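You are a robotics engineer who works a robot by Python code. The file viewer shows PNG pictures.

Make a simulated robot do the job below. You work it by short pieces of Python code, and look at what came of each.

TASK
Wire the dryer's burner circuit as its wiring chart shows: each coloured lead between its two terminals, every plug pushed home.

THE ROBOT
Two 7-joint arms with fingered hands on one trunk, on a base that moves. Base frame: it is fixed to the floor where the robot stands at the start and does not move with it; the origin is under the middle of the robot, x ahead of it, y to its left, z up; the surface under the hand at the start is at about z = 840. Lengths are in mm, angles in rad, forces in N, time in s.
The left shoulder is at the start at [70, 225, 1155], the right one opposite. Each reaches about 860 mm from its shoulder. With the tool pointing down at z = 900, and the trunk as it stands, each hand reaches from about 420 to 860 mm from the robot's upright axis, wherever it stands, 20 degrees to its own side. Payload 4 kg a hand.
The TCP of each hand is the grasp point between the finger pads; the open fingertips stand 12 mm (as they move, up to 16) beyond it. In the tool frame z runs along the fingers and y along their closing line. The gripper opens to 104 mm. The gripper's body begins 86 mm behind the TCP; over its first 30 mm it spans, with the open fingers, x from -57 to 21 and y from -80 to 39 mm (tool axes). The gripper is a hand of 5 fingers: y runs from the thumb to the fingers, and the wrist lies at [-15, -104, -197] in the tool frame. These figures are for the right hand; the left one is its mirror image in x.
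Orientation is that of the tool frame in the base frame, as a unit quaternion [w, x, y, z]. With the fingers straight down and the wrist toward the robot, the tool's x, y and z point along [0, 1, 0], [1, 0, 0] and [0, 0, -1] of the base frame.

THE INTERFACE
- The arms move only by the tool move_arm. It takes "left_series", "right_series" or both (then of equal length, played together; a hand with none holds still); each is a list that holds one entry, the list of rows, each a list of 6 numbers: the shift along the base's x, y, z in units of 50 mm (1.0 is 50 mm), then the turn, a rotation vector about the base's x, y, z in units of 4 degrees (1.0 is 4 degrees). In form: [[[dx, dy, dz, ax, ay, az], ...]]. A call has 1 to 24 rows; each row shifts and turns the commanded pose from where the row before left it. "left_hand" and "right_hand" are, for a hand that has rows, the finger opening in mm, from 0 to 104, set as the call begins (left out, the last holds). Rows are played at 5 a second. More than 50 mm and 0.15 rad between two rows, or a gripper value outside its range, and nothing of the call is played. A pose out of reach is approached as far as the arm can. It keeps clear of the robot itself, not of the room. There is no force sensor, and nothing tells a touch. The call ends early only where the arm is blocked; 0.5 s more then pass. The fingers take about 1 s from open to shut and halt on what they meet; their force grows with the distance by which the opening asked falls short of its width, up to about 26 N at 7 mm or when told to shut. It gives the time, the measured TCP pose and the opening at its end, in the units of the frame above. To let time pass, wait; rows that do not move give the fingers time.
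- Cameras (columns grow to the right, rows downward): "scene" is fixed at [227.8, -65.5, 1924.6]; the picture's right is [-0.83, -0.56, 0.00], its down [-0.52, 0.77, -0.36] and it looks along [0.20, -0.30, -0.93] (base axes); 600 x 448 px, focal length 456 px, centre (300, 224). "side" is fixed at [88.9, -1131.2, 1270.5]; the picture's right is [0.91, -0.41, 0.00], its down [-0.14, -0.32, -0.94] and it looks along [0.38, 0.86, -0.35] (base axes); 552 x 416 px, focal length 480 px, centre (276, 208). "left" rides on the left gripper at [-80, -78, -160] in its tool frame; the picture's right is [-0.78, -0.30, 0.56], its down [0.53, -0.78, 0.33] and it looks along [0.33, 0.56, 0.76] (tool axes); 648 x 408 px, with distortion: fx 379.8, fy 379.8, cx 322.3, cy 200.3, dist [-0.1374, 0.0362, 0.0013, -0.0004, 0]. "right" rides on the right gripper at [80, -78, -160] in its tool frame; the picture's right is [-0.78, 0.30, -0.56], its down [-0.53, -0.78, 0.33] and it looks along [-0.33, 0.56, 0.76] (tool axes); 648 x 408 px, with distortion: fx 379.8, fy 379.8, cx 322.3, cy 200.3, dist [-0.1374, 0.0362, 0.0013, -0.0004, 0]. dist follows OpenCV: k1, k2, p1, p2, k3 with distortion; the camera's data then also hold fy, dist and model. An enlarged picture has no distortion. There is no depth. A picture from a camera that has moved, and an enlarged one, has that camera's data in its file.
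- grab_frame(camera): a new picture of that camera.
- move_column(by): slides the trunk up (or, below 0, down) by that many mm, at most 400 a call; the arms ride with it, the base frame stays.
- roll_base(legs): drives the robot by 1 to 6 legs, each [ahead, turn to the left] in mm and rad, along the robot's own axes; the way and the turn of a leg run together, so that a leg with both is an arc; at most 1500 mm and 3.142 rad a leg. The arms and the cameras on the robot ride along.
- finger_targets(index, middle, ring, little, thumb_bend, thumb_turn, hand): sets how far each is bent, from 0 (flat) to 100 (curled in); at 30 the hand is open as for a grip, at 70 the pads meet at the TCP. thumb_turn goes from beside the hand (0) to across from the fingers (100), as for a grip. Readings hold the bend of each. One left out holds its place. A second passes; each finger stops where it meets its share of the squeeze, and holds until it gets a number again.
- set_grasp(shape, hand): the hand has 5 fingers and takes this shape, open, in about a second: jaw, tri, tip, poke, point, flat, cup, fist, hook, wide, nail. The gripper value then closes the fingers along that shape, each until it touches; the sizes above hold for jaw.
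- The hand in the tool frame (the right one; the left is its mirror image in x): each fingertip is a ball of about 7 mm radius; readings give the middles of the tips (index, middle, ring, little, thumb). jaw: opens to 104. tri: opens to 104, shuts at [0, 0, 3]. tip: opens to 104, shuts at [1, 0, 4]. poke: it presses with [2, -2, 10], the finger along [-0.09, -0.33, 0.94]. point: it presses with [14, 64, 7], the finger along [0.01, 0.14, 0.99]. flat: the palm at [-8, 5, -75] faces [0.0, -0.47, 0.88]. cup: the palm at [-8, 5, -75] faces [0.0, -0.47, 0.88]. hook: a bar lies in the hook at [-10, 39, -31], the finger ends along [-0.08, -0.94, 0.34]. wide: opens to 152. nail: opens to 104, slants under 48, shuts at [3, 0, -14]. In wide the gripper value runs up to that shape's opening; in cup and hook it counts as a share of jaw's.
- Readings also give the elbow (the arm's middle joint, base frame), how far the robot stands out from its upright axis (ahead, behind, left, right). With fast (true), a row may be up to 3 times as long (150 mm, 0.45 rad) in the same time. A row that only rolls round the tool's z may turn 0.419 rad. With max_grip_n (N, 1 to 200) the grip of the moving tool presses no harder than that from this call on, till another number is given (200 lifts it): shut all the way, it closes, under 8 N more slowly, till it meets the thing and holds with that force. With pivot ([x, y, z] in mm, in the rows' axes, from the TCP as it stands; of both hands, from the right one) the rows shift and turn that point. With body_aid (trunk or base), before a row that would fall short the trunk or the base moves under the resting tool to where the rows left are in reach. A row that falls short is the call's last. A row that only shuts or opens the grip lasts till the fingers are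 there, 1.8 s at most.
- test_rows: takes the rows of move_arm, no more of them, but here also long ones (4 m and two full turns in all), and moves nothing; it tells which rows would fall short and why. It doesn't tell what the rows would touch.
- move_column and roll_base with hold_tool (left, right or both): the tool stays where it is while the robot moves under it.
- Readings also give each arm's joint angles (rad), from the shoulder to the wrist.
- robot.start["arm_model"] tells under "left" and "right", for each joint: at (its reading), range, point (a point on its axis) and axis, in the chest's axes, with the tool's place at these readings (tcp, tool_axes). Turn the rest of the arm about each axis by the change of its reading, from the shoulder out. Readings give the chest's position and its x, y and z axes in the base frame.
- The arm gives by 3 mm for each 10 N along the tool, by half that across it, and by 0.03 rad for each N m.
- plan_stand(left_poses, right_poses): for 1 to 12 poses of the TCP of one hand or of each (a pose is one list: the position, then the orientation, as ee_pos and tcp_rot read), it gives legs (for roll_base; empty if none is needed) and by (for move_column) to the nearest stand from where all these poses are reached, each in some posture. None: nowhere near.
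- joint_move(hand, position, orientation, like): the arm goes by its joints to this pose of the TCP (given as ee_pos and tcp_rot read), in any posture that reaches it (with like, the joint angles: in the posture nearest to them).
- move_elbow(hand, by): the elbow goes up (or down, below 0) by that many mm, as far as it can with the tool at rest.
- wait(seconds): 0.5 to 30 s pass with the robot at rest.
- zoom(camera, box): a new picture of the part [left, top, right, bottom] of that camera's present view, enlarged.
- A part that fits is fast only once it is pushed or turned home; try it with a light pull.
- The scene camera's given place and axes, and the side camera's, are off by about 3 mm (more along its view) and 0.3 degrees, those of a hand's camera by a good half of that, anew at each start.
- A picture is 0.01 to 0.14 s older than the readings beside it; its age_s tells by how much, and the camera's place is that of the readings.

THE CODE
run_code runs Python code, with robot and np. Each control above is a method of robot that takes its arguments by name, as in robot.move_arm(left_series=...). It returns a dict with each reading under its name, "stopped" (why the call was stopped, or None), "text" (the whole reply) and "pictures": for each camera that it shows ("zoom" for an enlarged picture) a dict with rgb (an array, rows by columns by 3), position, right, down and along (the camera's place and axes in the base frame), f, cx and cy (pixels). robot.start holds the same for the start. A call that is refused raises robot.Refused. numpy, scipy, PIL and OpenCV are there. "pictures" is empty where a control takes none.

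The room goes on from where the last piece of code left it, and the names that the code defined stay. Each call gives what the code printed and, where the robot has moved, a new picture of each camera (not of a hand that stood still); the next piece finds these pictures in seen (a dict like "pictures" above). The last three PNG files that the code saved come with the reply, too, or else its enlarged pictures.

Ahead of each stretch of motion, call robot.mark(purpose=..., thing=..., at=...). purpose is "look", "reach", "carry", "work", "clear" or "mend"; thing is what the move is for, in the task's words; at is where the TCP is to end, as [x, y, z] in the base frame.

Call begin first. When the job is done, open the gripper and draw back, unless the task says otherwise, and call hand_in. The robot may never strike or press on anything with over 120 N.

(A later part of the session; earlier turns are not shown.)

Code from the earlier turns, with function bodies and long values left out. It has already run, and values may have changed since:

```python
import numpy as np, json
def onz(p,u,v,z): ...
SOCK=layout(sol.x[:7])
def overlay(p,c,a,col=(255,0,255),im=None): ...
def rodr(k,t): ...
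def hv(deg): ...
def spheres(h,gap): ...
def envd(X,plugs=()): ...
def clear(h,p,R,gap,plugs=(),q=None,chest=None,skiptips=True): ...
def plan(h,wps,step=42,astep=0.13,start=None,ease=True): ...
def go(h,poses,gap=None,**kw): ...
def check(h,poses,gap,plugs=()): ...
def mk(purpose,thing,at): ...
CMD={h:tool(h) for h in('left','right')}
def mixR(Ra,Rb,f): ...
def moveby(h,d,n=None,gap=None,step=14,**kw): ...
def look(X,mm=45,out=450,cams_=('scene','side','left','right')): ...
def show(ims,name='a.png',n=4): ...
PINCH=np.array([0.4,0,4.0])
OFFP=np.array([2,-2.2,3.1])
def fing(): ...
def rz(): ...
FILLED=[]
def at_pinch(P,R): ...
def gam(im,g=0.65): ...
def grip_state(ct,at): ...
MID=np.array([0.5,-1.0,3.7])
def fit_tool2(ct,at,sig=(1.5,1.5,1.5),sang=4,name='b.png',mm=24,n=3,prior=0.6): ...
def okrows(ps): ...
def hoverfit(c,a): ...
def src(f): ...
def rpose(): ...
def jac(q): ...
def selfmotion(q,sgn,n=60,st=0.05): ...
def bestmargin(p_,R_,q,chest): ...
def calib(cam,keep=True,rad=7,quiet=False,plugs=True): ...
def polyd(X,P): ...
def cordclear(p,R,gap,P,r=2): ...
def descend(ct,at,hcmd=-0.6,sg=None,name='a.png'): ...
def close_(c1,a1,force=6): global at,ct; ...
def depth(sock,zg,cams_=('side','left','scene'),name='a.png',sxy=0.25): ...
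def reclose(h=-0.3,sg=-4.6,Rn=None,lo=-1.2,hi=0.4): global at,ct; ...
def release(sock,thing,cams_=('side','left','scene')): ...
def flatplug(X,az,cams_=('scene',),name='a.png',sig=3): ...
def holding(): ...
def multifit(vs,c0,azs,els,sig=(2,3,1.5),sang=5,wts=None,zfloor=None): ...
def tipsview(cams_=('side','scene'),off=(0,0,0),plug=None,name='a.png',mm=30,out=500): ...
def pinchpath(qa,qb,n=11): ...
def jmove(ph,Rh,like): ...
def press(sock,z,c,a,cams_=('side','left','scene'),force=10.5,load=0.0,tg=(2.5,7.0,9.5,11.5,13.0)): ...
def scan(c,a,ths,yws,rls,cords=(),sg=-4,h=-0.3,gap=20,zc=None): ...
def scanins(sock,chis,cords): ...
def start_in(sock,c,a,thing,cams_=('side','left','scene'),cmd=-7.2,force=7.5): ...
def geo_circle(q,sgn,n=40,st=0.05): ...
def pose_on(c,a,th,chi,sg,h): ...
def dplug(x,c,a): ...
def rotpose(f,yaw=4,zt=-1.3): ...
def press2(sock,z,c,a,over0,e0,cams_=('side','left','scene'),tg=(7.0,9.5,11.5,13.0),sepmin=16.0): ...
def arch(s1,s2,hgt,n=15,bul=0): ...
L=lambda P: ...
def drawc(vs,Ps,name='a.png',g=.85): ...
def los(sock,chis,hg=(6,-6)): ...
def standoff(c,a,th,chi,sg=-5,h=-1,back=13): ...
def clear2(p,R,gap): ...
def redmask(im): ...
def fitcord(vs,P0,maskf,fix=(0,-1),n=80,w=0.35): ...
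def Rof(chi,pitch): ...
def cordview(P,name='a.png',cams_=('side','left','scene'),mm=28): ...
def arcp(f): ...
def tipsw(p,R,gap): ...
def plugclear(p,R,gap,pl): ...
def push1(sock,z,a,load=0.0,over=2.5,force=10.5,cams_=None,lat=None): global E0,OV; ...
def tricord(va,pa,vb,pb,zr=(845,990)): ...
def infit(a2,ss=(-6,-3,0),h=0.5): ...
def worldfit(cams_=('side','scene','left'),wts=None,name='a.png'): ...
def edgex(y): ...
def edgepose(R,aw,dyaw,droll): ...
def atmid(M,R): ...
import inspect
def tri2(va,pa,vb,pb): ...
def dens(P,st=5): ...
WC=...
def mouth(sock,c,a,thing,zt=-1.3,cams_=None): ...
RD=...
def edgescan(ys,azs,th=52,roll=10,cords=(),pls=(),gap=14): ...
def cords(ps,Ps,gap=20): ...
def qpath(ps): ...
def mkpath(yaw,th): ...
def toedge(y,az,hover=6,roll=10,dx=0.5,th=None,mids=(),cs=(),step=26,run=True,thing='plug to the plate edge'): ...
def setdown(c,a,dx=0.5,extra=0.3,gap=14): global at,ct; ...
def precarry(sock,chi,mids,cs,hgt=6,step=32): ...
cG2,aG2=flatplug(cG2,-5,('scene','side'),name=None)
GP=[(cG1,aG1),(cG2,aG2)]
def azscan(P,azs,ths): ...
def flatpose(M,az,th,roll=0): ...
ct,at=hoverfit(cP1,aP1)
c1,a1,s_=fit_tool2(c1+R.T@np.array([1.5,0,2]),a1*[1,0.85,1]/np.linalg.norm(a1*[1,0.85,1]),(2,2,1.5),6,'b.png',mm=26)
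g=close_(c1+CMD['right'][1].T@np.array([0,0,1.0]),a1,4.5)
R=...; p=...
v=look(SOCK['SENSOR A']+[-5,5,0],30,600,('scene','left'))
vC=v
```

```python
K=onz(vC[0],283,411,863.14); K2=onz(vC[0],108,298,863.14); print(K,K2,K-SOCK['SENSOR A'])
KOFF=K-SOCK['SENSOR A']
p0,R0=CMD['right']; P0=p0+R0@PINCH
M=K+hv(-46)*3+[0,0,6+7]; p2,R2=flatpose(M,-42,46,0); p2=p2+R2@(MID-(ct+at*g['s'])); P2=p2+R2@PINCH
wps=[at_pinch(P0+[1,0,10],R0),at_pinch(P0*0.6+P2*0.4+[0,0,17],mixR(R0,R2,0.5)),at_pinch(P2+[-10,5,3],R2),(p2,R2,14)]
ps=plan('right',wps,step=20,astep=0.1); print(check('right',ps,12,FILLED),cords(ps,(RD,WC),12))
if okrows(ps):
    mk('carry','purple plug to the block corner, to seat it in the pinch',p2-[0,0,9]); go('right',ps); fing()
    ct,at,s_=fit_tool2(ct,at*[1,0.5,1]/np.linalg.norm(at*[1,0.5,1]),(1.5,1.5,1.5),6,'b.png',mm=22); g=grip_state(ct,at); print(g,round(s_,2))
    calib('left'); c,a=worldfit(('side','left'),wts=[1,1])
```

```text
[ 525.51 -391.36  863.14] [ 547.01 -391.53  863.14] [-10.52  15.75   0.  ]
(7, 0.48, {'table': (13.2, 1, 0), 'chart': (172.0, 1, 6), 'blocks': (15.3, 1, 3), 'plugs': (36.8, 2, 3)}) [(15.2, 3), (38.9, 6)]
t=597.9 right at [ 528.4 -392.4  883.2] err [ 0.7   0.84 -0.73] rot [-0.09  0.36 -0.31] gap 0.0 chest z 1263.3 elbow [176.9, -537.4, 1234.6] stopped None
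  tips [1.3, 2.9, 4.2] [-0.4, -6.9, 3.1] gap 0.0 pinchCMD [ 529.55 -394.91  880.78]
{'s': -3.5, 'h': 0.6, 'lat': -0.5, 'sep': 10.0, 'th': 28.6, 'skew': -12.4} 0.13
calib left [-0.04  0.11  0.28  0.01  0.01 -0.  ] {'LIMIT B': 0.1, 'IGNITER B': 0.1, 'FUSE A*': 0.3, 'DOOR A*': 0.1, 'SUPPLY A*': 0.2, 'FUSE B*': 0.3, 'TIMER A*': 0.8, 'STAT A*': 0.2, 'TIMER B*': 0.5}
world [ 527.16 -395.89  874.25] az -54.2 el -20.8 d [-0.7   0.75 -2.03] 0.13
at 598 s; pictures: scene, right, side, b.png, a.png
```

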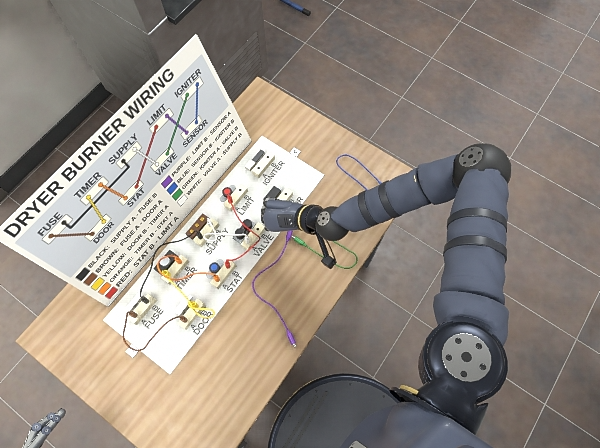

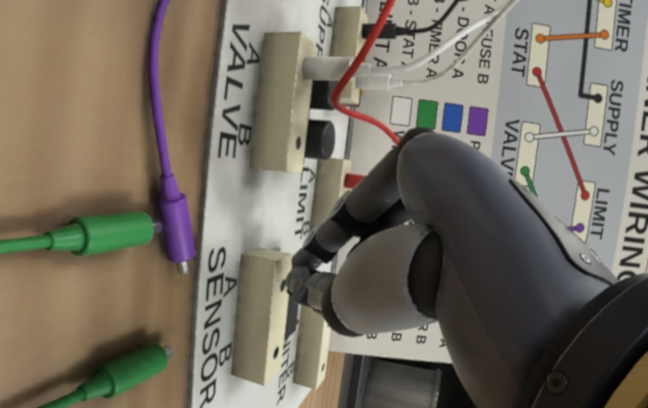

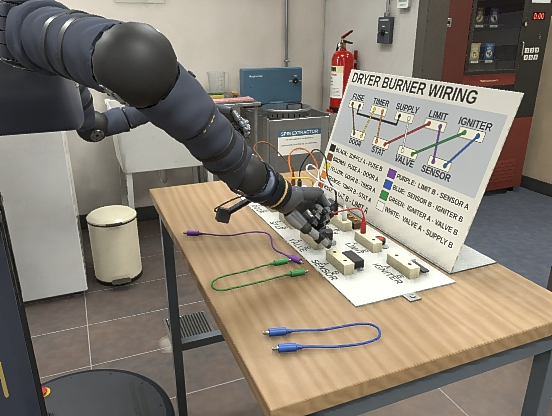

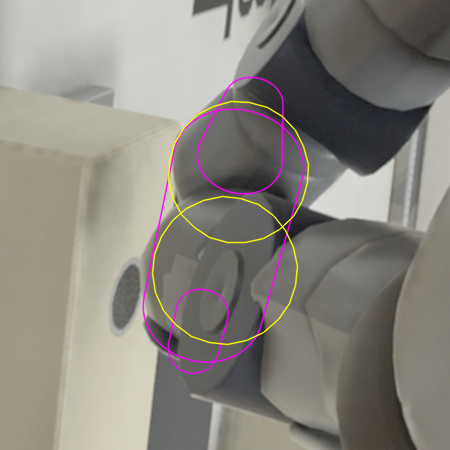

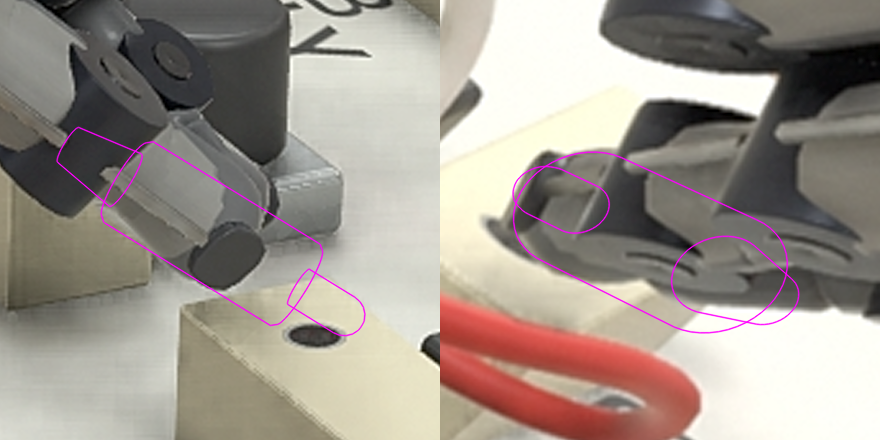

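```python
vs=look(np.array([465,-368,843.]),45,640,('scene','side','left'))
cP1,aP1=flatplug(np.array([475,-369,842.75]),-72,('side','left'),name=None)
cG1,aG1=flatplug(np.array([444,-364,842.75]),3,('scene','side','left'),name=None); cG2,aG2=flatplug(cG2,-5,('side','left'),name=None); GP=[(cG1,aG1),(cG2,aG2)]
show([overlay(p,cG1,aG1,im=overlay(p,cP1,aP1,im=gam(p['rgb'],.8))) for p in vs],'a.png')
print(np.round(spheres('right',8)[:,:],1)[np.isin(spheres('right',8)[:,4],(0,3))])
```

```text
plug [ 470.49 -369.56  842.75] az -71.5 el -0.0 0.29
plug [ 439.15 -366.68  842.75] az -1.7 el 0.0 0.25
plug [ 449.06 -420.46  842.75] az -5.0 el -0.0 0.26
[[  1.   11.    3.8   8.5   0. ]
 [  2.5  15.2   1.2   8.5   0. ]
 [  4.1  19.4  -1.5   8.5   0. ]
 [  5.6  23.7  -4.1   8.5   0. ]
 [  7.2  27.9  -6.8   8.5   0. ]
 [  0.  -11.    2.5   9.    3. ]
 [  0.  -14.7  -2.    9.    3. ]
 [  0.  -18.4  -6.6   9.    3. ]
 [  0.  -22.1 -11.1   9.    3. ]
 [  0.  -25.8 -15.7   9.    3. ]]
at 598 s; pictures: a.png
```

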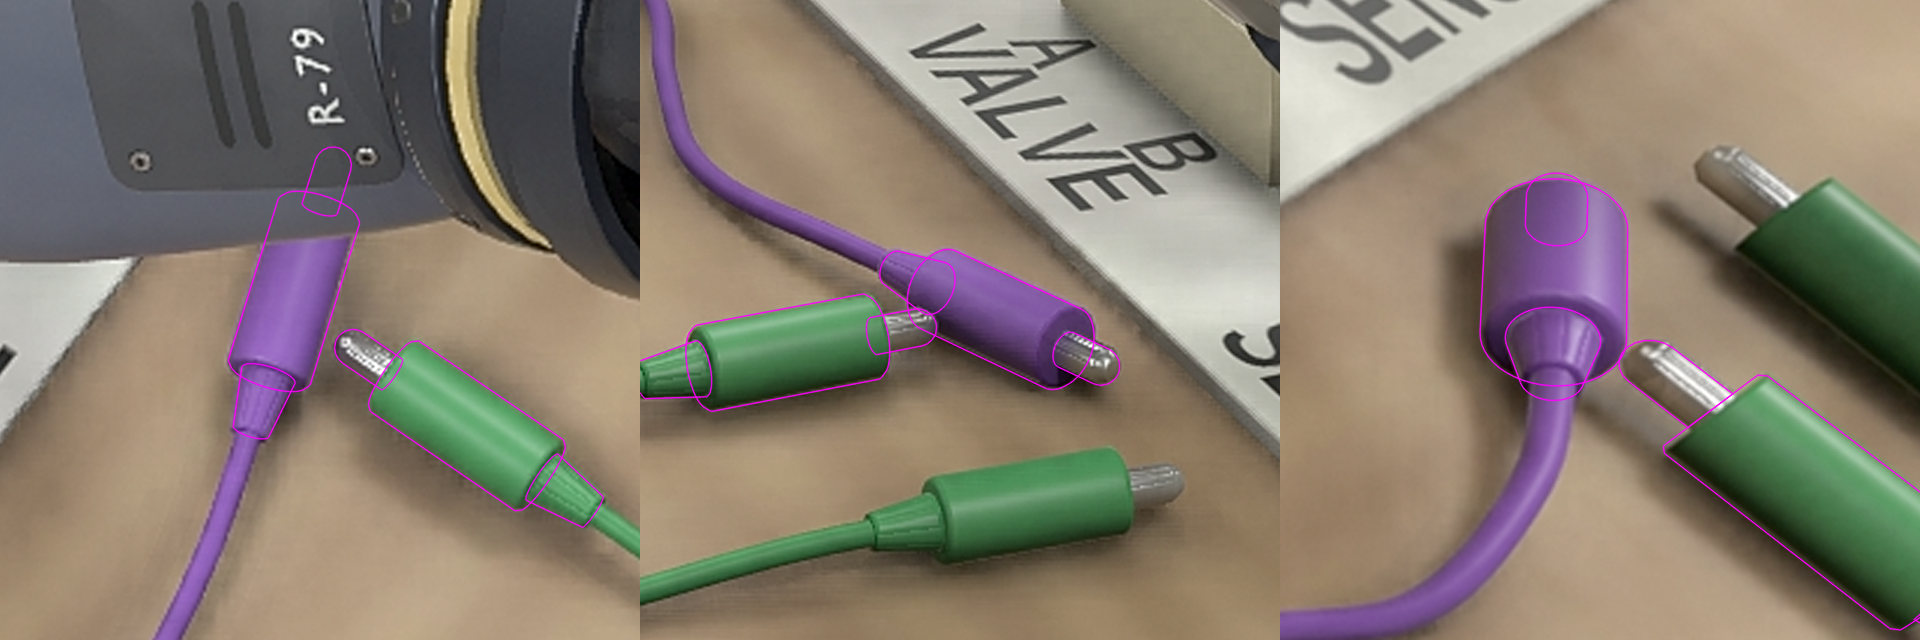

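```python
Ms=cP1+aP1*(-26); Ms[2]=860; p1,R1=flatpose(Ms,-65,56,2); p0,R0=CMD['right']; P0=p0+R0@PINCH; P1=p1+R1@PINCH
wps=[at_pinch(P0+[-26,2,4],mixR(R0,R1,0.3)),at_pinch(P1+[2,-8,12],mixR(R0,R1,0.9)),(p1,R1,14)]
ps=plan('right',wps,step=24,astep=0.12); print(check('right',ps,18,FILLED),cords(ps,(RD,WC)))
for s in (-26,-4):
    M=cP1+aP1*s; M[2]=844.6; p,R=flatpose(M,-65,56,2); print(clear('right',p-OFFP,R,18,FILLED),cordclear(p-OFFP,R,18,RD),[plugclear(p-OFFP,R,18,q) for q in GP])
```

```text
(7, 0.39, {'table': (23.6, 1, 6), 'chart': (179.3, 1, 0), 'blocks': (20.3, 1, 0), 'plugs': (35.4, 2, 6)}) [(11.5, 5), (41.0, 0)]
{'table': (5.1, 1), 'chart': (218.5, 8), 'blocks': (29.3, 8), 'plugs': (36.7, 2)} (14.5, 8) [(1.2, 3), (54.2, 3)]
{'table': (5.1, 1), 'chart': (211.2, 8), 'blocks': (22.1, 2), 'plugs': (40.1, 2)} (17.9, 2) [(-7.4, 3), (34.0, 3)]
at 598 s; pictures: none, as the robot has not moved
```

```python
pd=p1-[0,0,860-846.2]
ps=ps+[(p1*0.4+pd*0.6,R1),(pd,R1)]
if okrows(ps):
    M=cP1+aP1*(-4); M[2]=844.5
    mk('mend','fallen purple plug',flatpose(M,-65,56,2)[0]); go('right',ps,gap=18); fing()
    ct,at=hoverfit(cP1,aP1); tipsview(('side','left'),plug=(cP1,aP1),mm=40,out=650)
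```

```text
t=600.3 right at [ 462.9 -344.3  852.7] err [-1.46  0.92  0.02] rot [ 0.03  0.45 -0.09] gap 18.2 chest z 1264.0 elbow [208.0, -518.2, 1213.5] stopped None
  tips [0.7, 16.2, 4.9] [-0.9, -17.4, 2.2] gap 18.2 pinchCMD [ 465.28 -346.9   849.14]
{'s': -25.6, 'h': 3.6, 'lat': -2.7, 'sep': 33.7, 'th': 57.2, 'skew': -6.8} 0.16 offset [0.33 0.09 0.76]
at 600 s; pictures: scene, right, side, b.png, a.png
```

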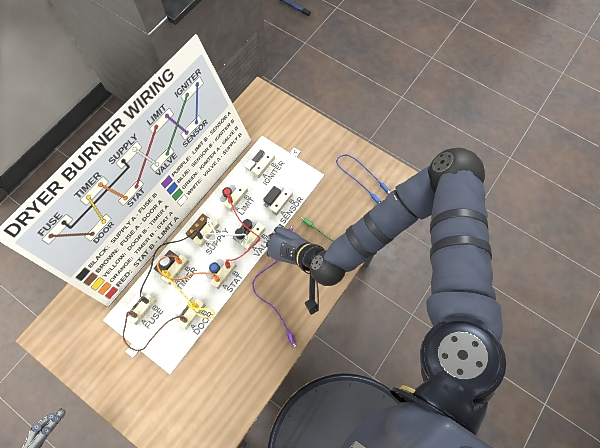

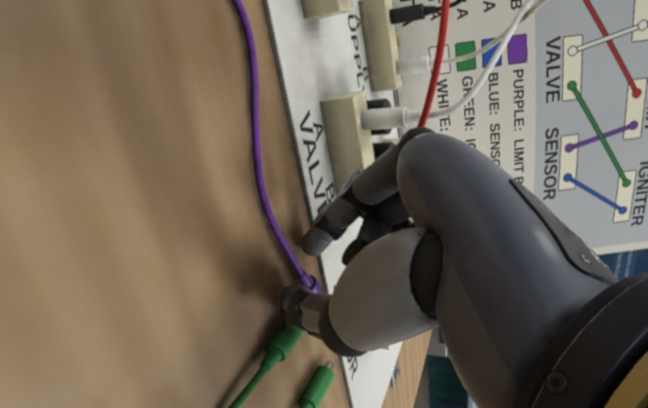

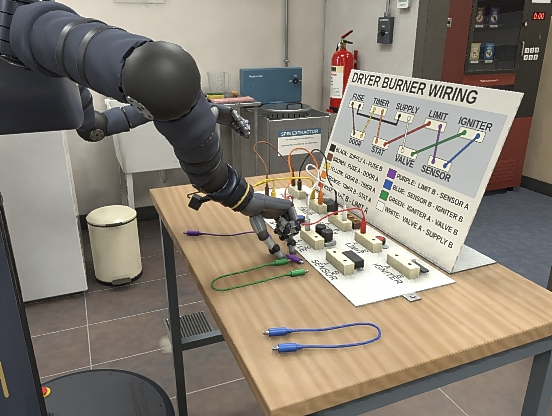

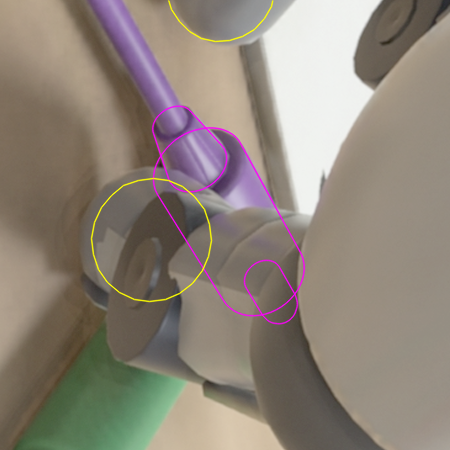

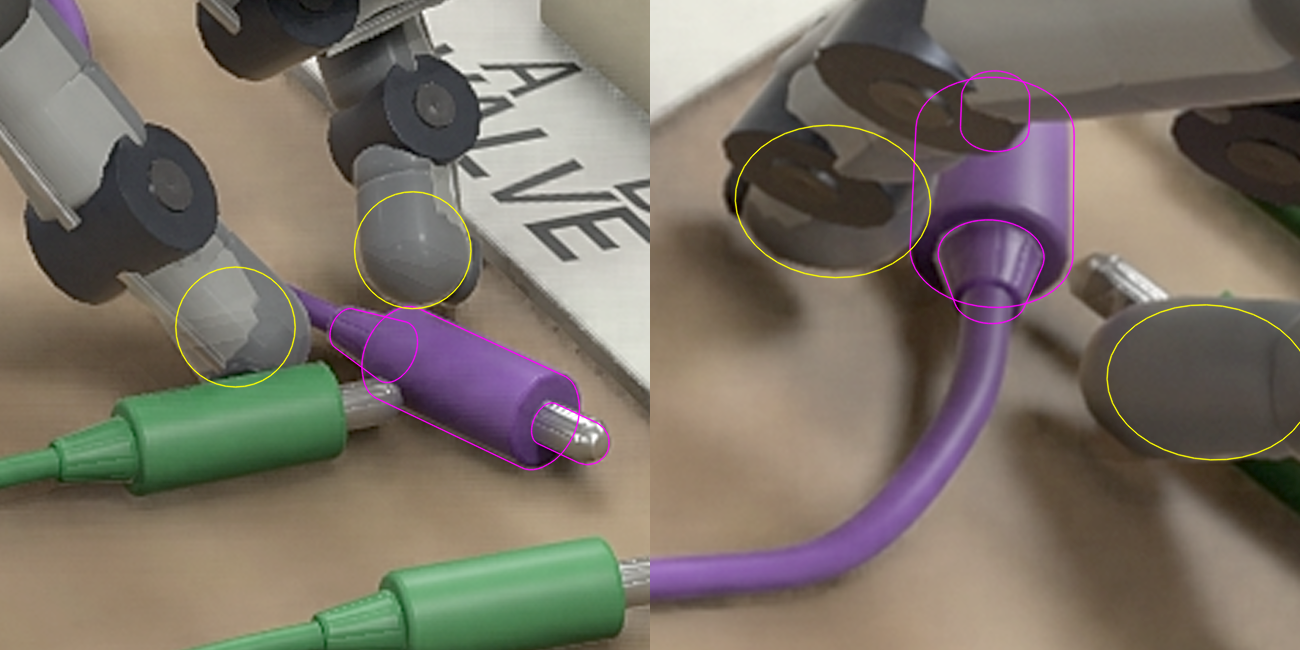

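```python
p,R=CMD['right']; d=aP1*22+[-0.4,0,-0.9]
go('right',[(p+d*k,R) for k in (0.25,0.55,0.85,1)]); fing()
ct,at=hoverfit(cP1,aP1); tipsview(('side','left'),plug=(cP1,aP1),mm=40,out=650)
```

```text
t=601.6 right at [ 470.4 -364.6  853.6] err [-0.52  1.49  1.82] rot [-0.04  0.5  -0.21] gap 18.1 chest z 1264.0 elbow [198.7, -525.5, 1217.0] stopped None
  tips [0.7, 16.2, 4.9] [0.6, -17.0, 2.6] gap 18.1 pinchCMD [ 471.84 -367.76  848.24]
{'s': -4.1, 'h': 2.4, 'lat': -0.3, 'sep': 33.3, 'th': 56.5, 'skew': -6.4} 0.21 offset [0.13 0.25 0.11]
at 602 s; pictures: scene, right, side, b.png, a.png
```

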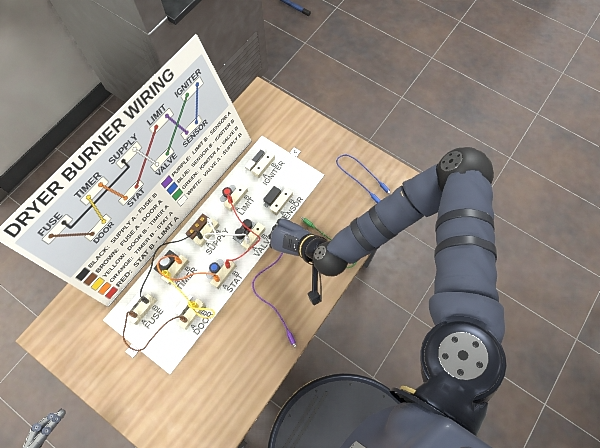

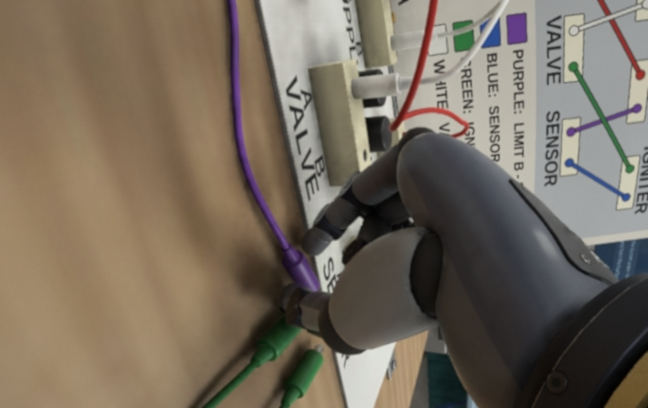

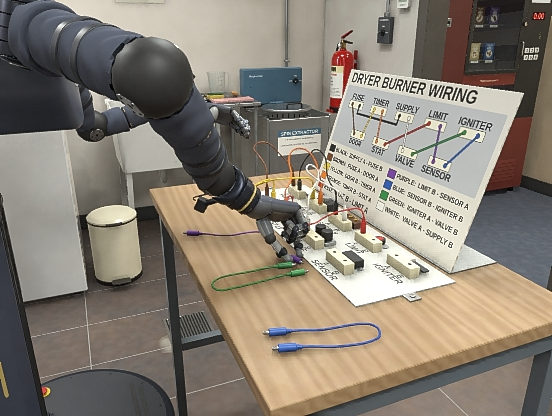

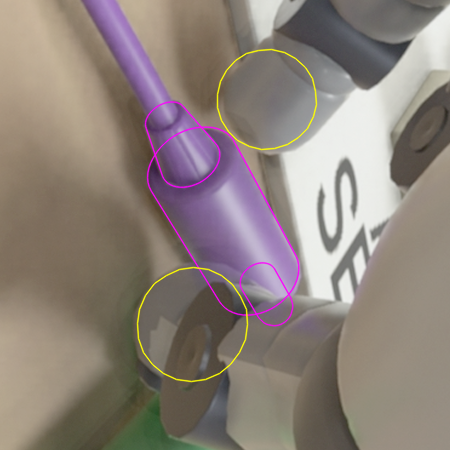

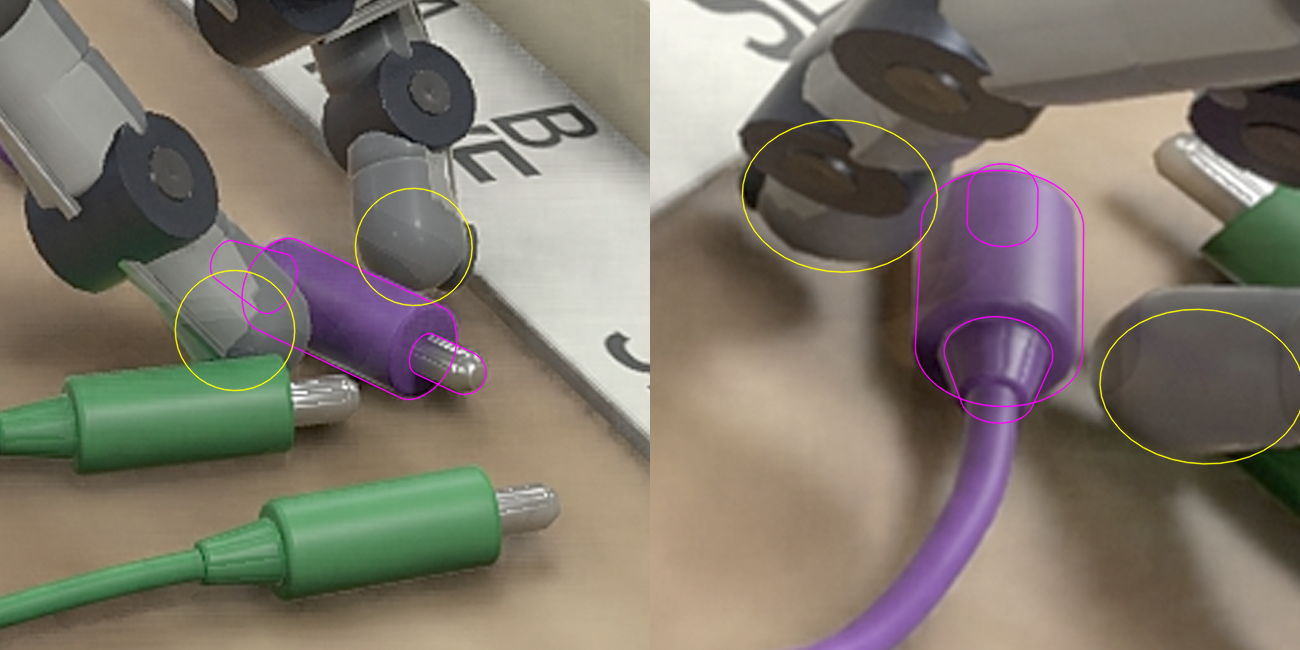

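```python
moveby('right',[0,-0.5,-2.2],2); fing()
ct,at=hoverfit(cP1,aP1); tipsview(('side','left'),plug=(cP1,aP1),mm=26,out=650)
```

```text
t=602.4 right at [ 470.  -365.5  851.3] err [-0.92  1.09  1.72] rot [-0.04  0.5  -0.21] gap 19.9 chest z 1264.0 elbow [198.7, -525.5, 1217.0] stopped None
  tips [0.7, 16.2, 4.9] [0.2, -17.5, 1.8] gap 19.9 pinchCMD [ 471.84 -368.26  846.04]
{'s': -3.2, 'h': 1.6, 'lat': -0.5, 'sep': 33.8, 'th': 56.9, 'skew': -6.9} 0.21 offset [-0.75  0.36 -0.9 ]
at 602 s; pictures: scene, side, b.png, a.png
```

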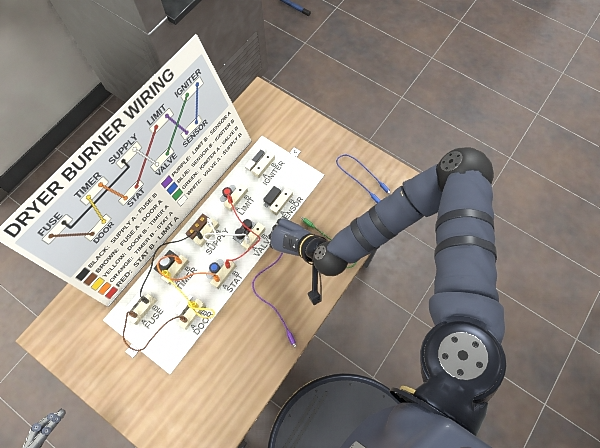

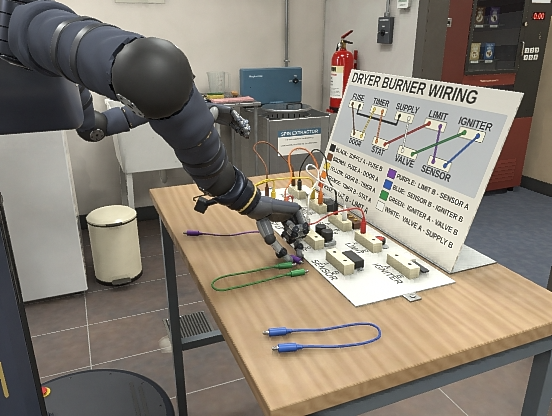

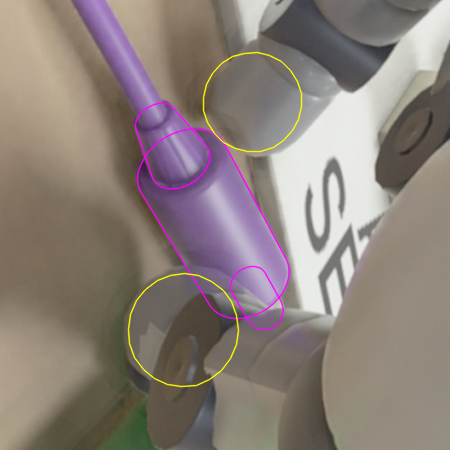

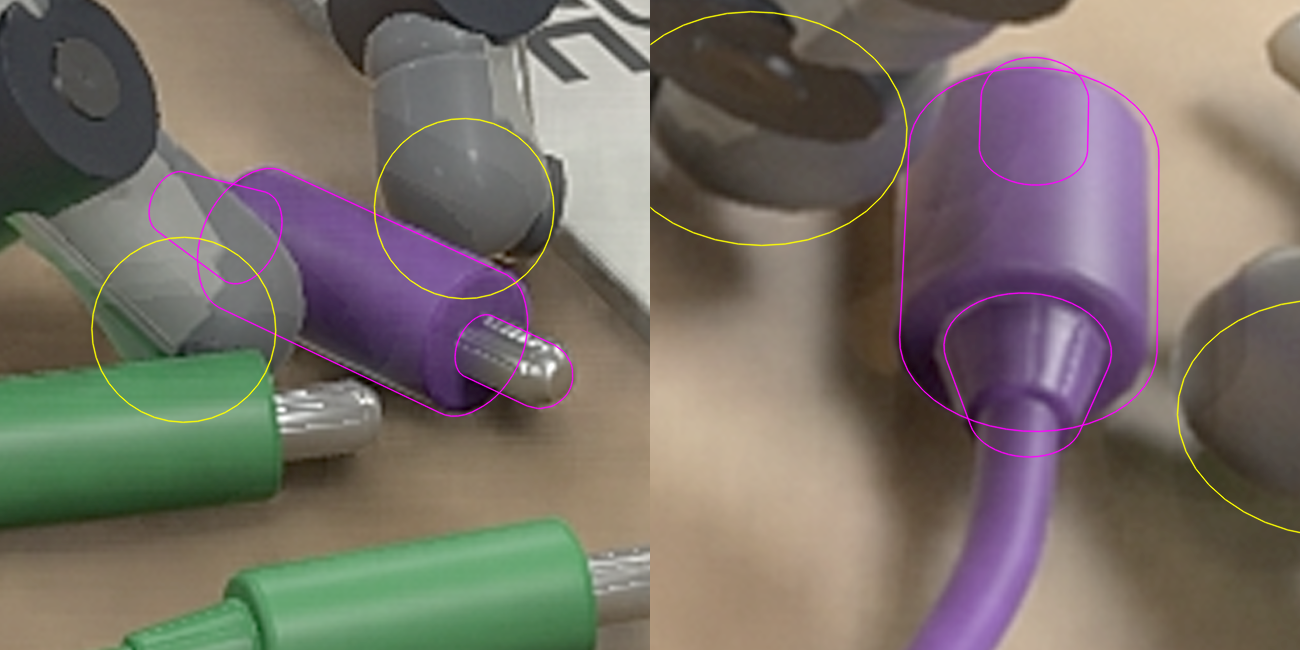

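```python
p,R=CMD['right']; T=p+R@np.array([0,-17,3.]); Q=rodr(hv(-65),np.radians(-3.2))
pn=T+Q@(p-T)+[0,0,0.5]; Rn=Q@R
go('right',[(pn,Rn)]); fing()
ct,at=hoverfit(cP1,aP1); tipsview(('side','left'),plug=(cP1,aP1),mm=26,out=650)
```

```text
t=603.0 right at [ 472.4 -364.8  852.1] err [1.35 1.73 2.97] rot [ 0.08 -0.03 -0.07] gap 17.7 chest z 1263.9 elbow [204.5, -522.6, 1216.8] stopped None
  tips [0.1, 15.2, 3.9] [0.8, -16.8, 2.7] gap 17.7 pinchCMD [ 471.79 -368.29  845.59]
{'s': -3.5, 'h': 2.7, 'lat': -1.1, 'sep': 32.0, 'th': 55.6, 'skew': -6.0} 0.21 offset [-1.42 -0.08 -2.34]
at 603 s; pictures: scene, side, b.png, a.png
```

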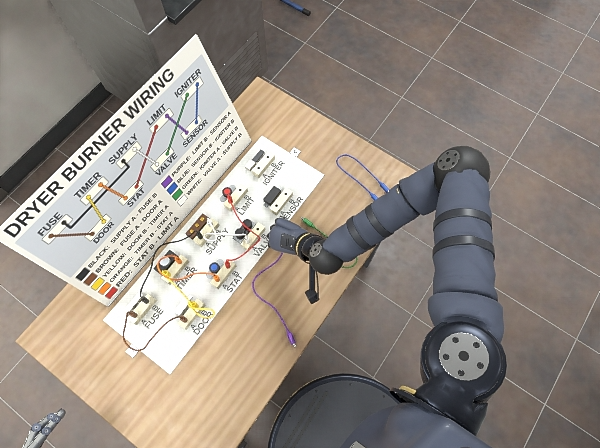

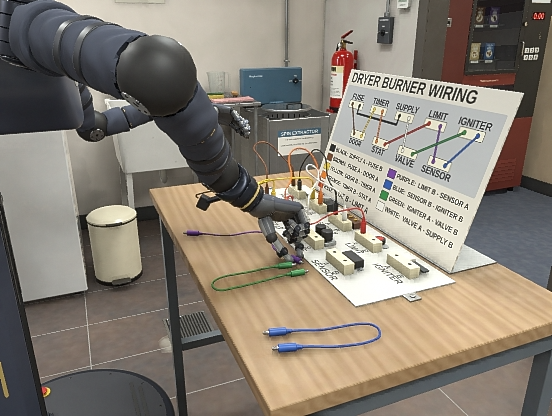

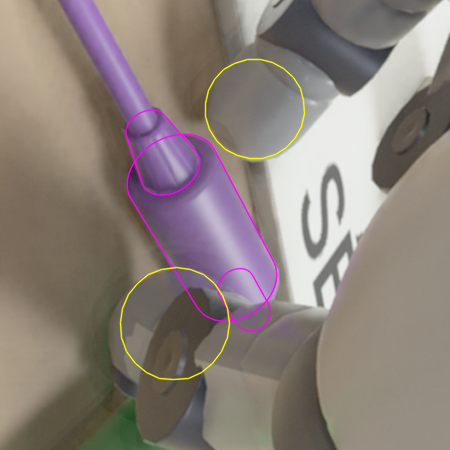

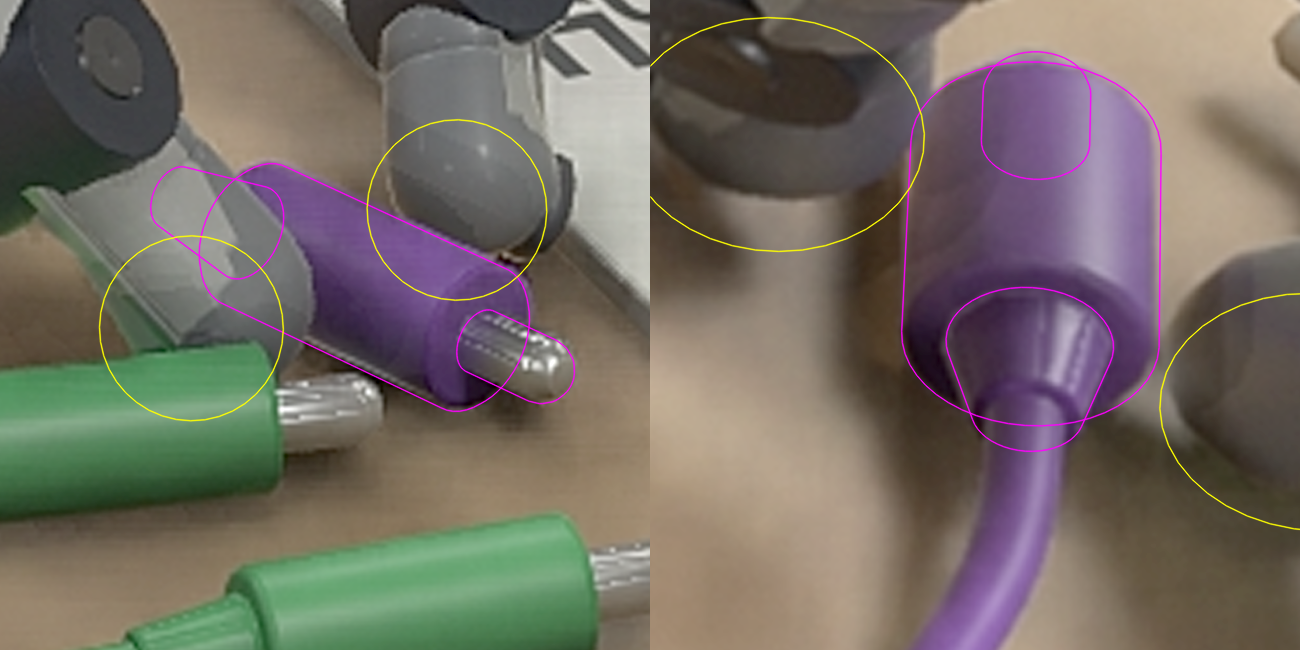

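```python
M=cP1+aP1*(-4)+[-0.8,0,0]; M[2]=844.0; pn,Rn=flatpose(M,-58,62,1)
S=spheres('right',18); X=pn-OFFP+S[:,:3]@Rn.T; print(X[4].round(1),clear('right',pn-OFFP,Rn,18,FILLED),cordclear(pn-OFFP,Rn,18,RD))
p,R=CMD['right']; go('right',[((p+pn)/2+[0,0,0.8],mixR(R,Rn,0.55)),(pn,Rn)]); fing()
ct,at=hoverfit(cP1,aP1); tipsview(('side','left'),plug=(cP1,aP1),mm=26,out=650)
```

```text
[ 489.5 -340.   851.4] {'table': (5.1, 1), 'chart': (212.7, 11), 'blocks': (24.2, 8), 'plugs': (43.1, 2)} (21.5, 2)
t=603.8 right at [ 470.  -365.6  853.5] err [-0.53  0.77  2.88] rot [-0.01  0.49 -0.05] gap 18.7 chest z 1263.9 elbow [176.3, -532.2, 1231.9] stopped None
  tips [-0.1, 16.0, 3.9] [1.3, -18.1, 2.7] gap 18.7 pinchCMD [ 471.39 -367.63  846.9 ]
{'s': -3.6, 'h': 3.3, 'lat': -0.6, 'sep': 34.1, 'th': 62.5, 'skew': -13.2} 0.21 offset [-1.05  0.6  -1.76]
at 604 s; pictures: scene, right, side, b.png, a.png
```

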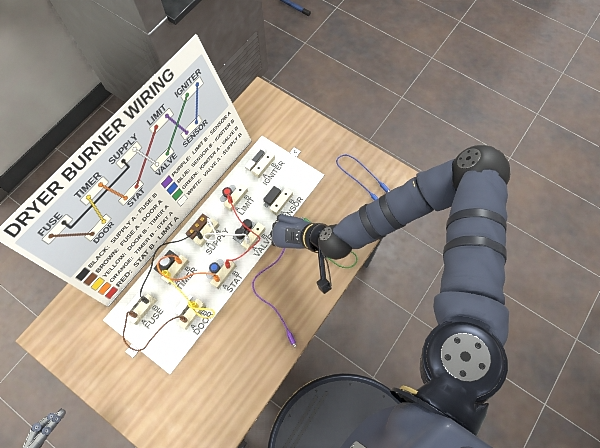

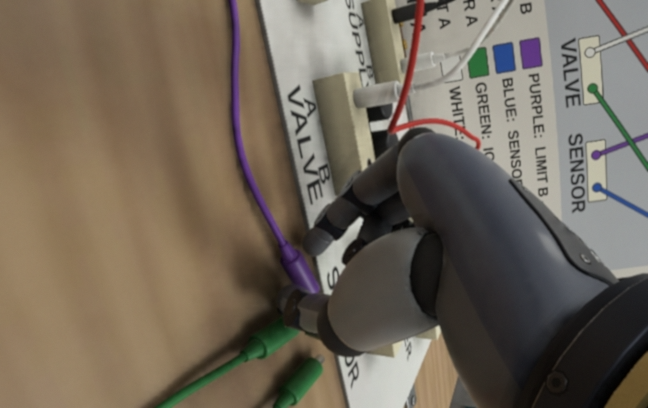

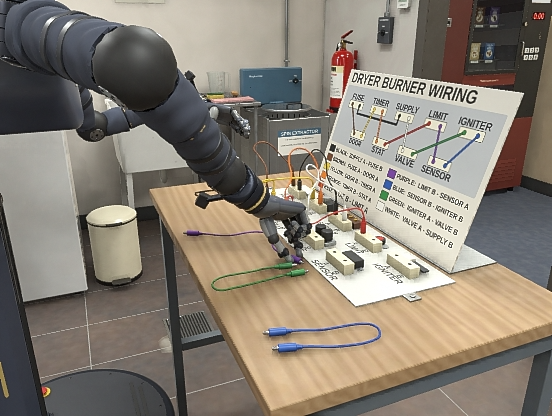

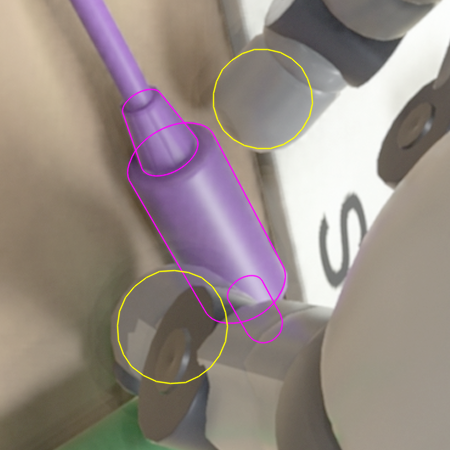

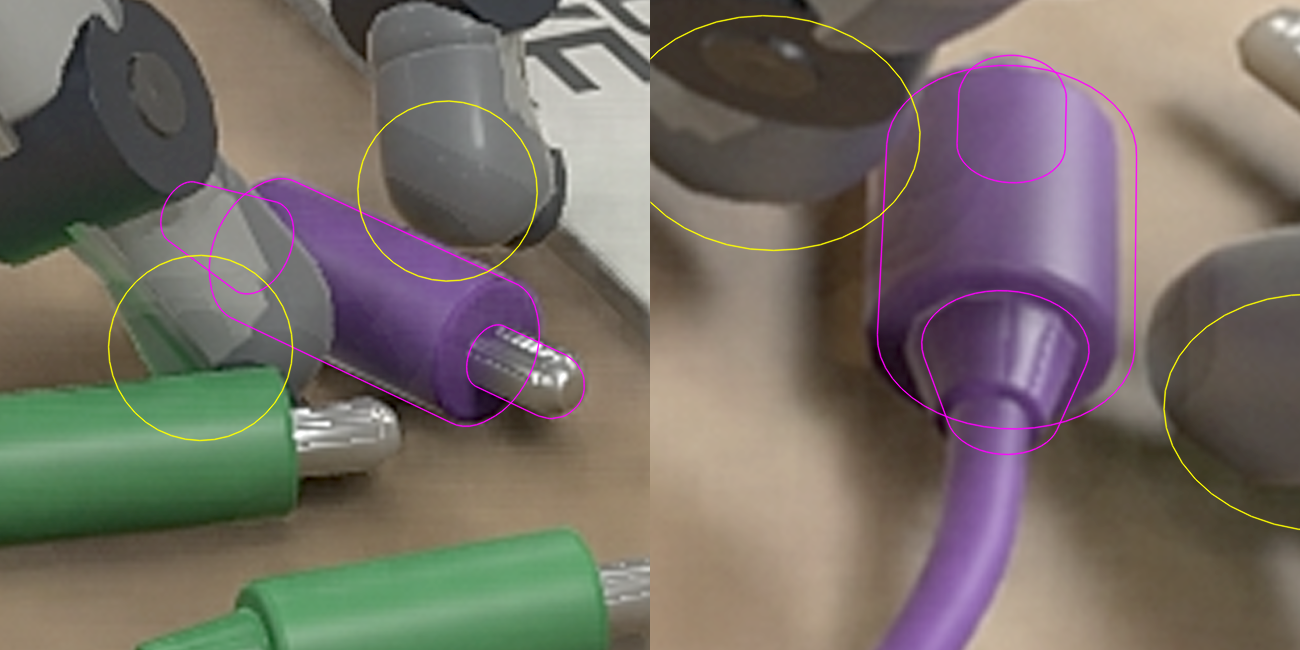

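```python
M=cP1+aP1*(-4)+[-0.3,0,0]; M[2]=844.9; pn,Rn=flatpose(M,-62,54,1.5)
p,R=CMD['right']; go('right',[((p+pn)/2+[0,0,0.8],mixR(R,Rn,0.55)),(pn,Rn)]); fing()
c1,a1=hoverfit(cP1,aP1)
g=close_(c1,a1,5); tipsview(('side','left'),mm=26,out=650)
```

```text
t=604.8 right at [ 471.1 -363.2  852.6] err [0.2  2.77 1.29] rot [ 0.41  0.17 -0.27] gap 17.3 chest z 1263.6 elbow [197.5, -525.8, 1218.8] stopped None
  tips [-0.1, 16.0, 3.9] [0.3, -17.6, 4.2] gap 17.3 pinchCMD [ 471.93 -367.72  847.84]
{'s': -3.4, 'h': 2.7, 'lat': -1.8, 'sep': 33.6, 'th': 55.7, 'skew': -10.1} 0.22 offset [-1.11 -0.23 -0.52]
t=606.1 right at [ 469.5 -364.9  852.5] err [-1.4   1.07  1.19] rot [ 0.32  0.1  -0.16] gap 5.3 chest z 1263.6 elbow [197.5, -525.8, 1218.8] stopped None
  tips [0.3, 10.9, 3.7] [-0.8, -11.8, 3.0] gap 5.3 pinchCMD [ 471.93 -367.72  847.84]
closed {'s': -2.8, 'h': 2.8, 'lat': -0.1, 'sep': 22.7, 'th': 52.4, 'skew': -7.1} 0.24
at 606 s; pictures: scene, right, side, b.png, a.png
```

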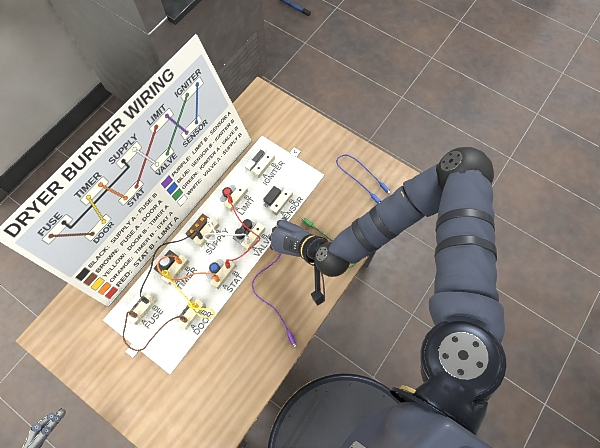

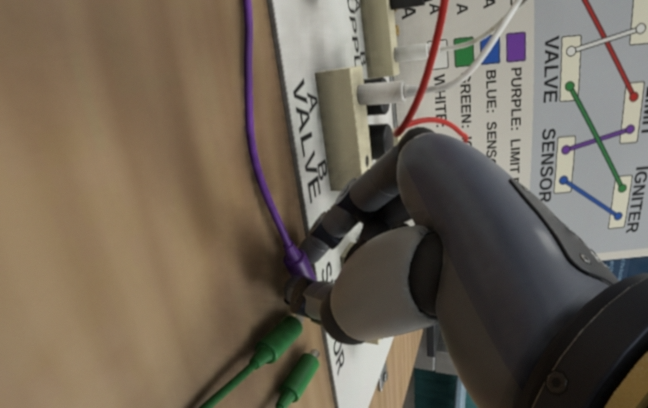

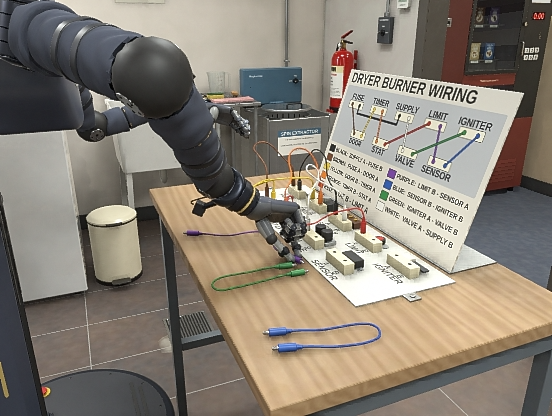

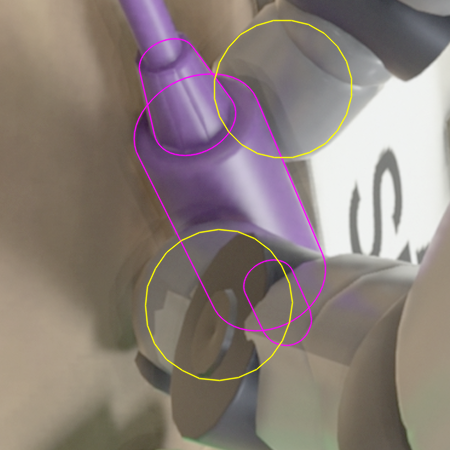

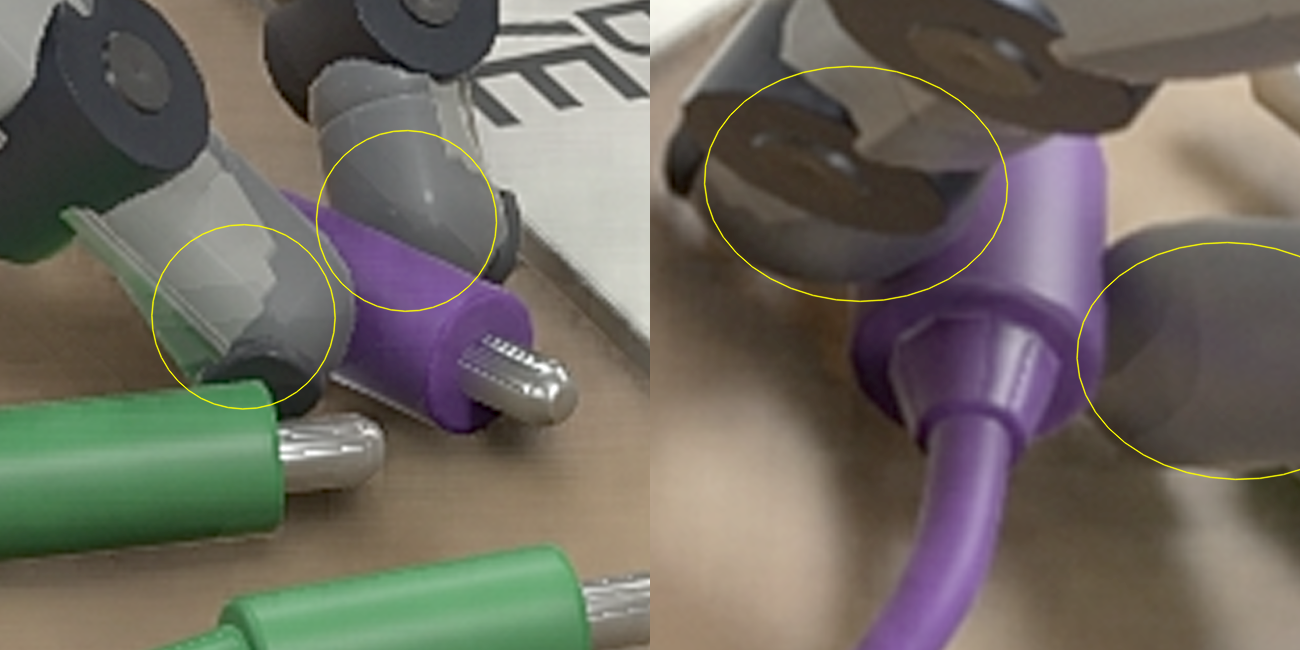

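```python
moveby('right',[0,0,-2.6],3,gap=0,max_grip_n=1.5); fing()
c1,a1,s_=fit_tool2(ct,at,(1.3,1.3,1.3),3,'b.png',mm=22); print(grip_state(c1,a1),round(s_,2))
tipsview(('side','left'),mm=26,out=650)
```

```text
t=607.2 right at [ 469.4 -365.   852.3] err [-1.5   0.97  3.59] rot [ 0.14  0.08 -0.08] gap 5.5 chest z 1263.7 elbow [197.6, -526.4, 1216.2] stopped None
  tips [0.3, 10.9, 3.7] [-0.8, -11.8, 3.0] gap 5.5 pinchCMD [ 471.93 -367.72  845.24]
{'s': -2.8, 'h': 2.6, 'lat': -0.3, 'sep': 22.7, 'th': 52.1, 'skew': -7.6} 0.24
at 607 s; pictures: scene, side, b.png, a.png
```

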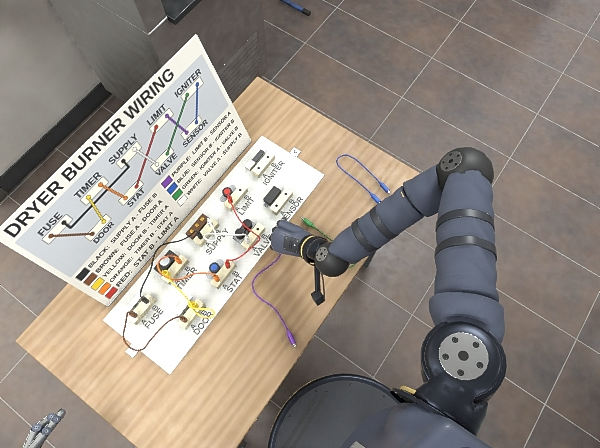

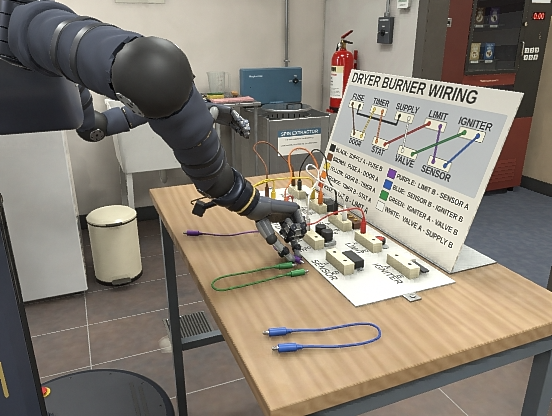

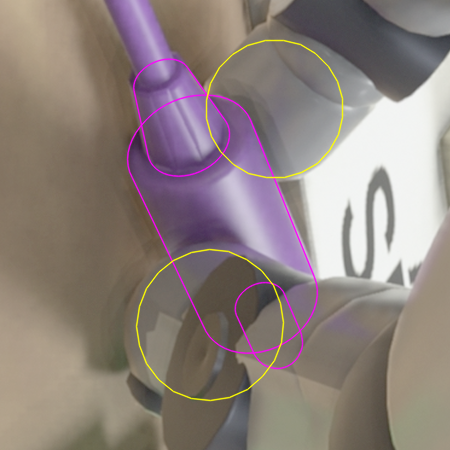

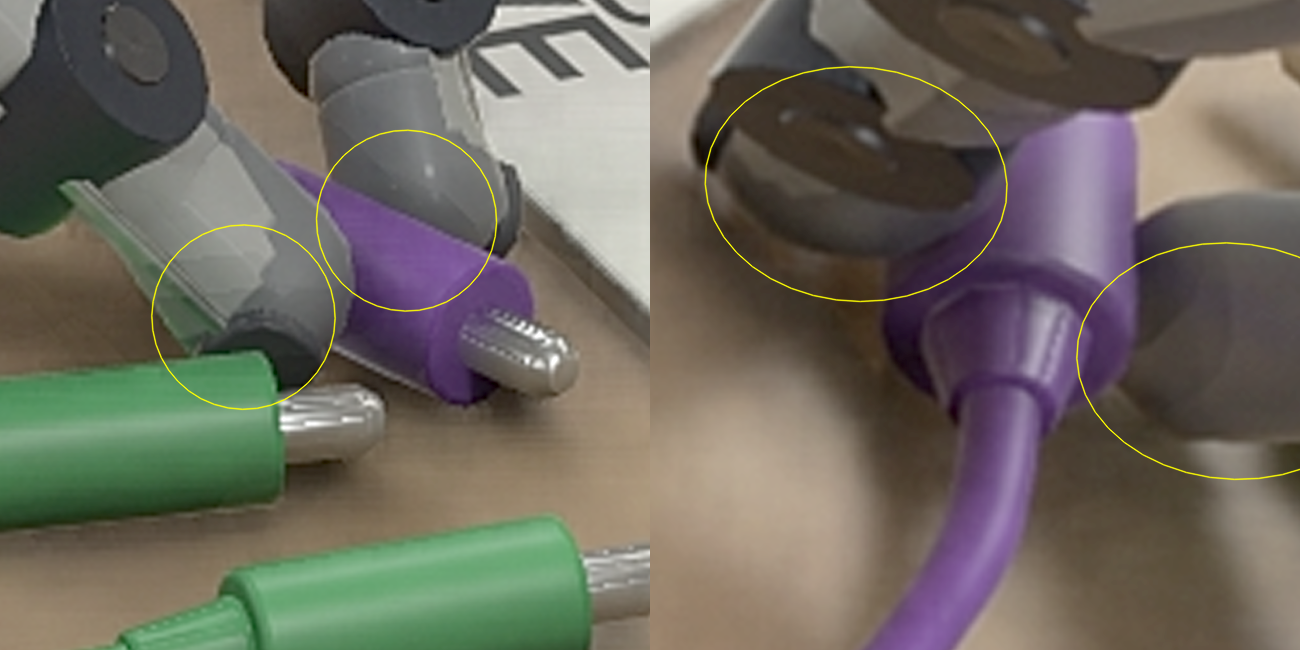

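```python
moveby('right',[0,0,-2.5],2); fing()
c1,a1,s_=fit_tool2(c1,a1,(1.3,1.3,1.3),3,'b.png',mm=22); print(grip_state(c1,a1),round(s_,2))
vs=look(cP1+[0,0,2],24,650,('side','left')); show([gam(q['rgb'],.6) for q in vs],'a.png')
```

```text
t=608.0 right at [ 469.9 -365.1  852.1] err [-1.    0.87  5.89] rot [ 0.14  0.08 -0.08] gap 7.3 chest z 1264.4 elbow [197.6, -526.4, 1216.2] stopped None
  tips [0.3, 10.9, 3.7] [-0.8, -11.8, 3.0] gap 7.3 pinchCMD [ 471.93 -367.72  842.74]
{'s': -2.8, 'h': 2.4, 'lat': -0.7, 'sep': 22.7, 'th': 54.2, 'skew': -9.8} 0.23
at 608 s; pictures: scene, side, b.png, a.png
```

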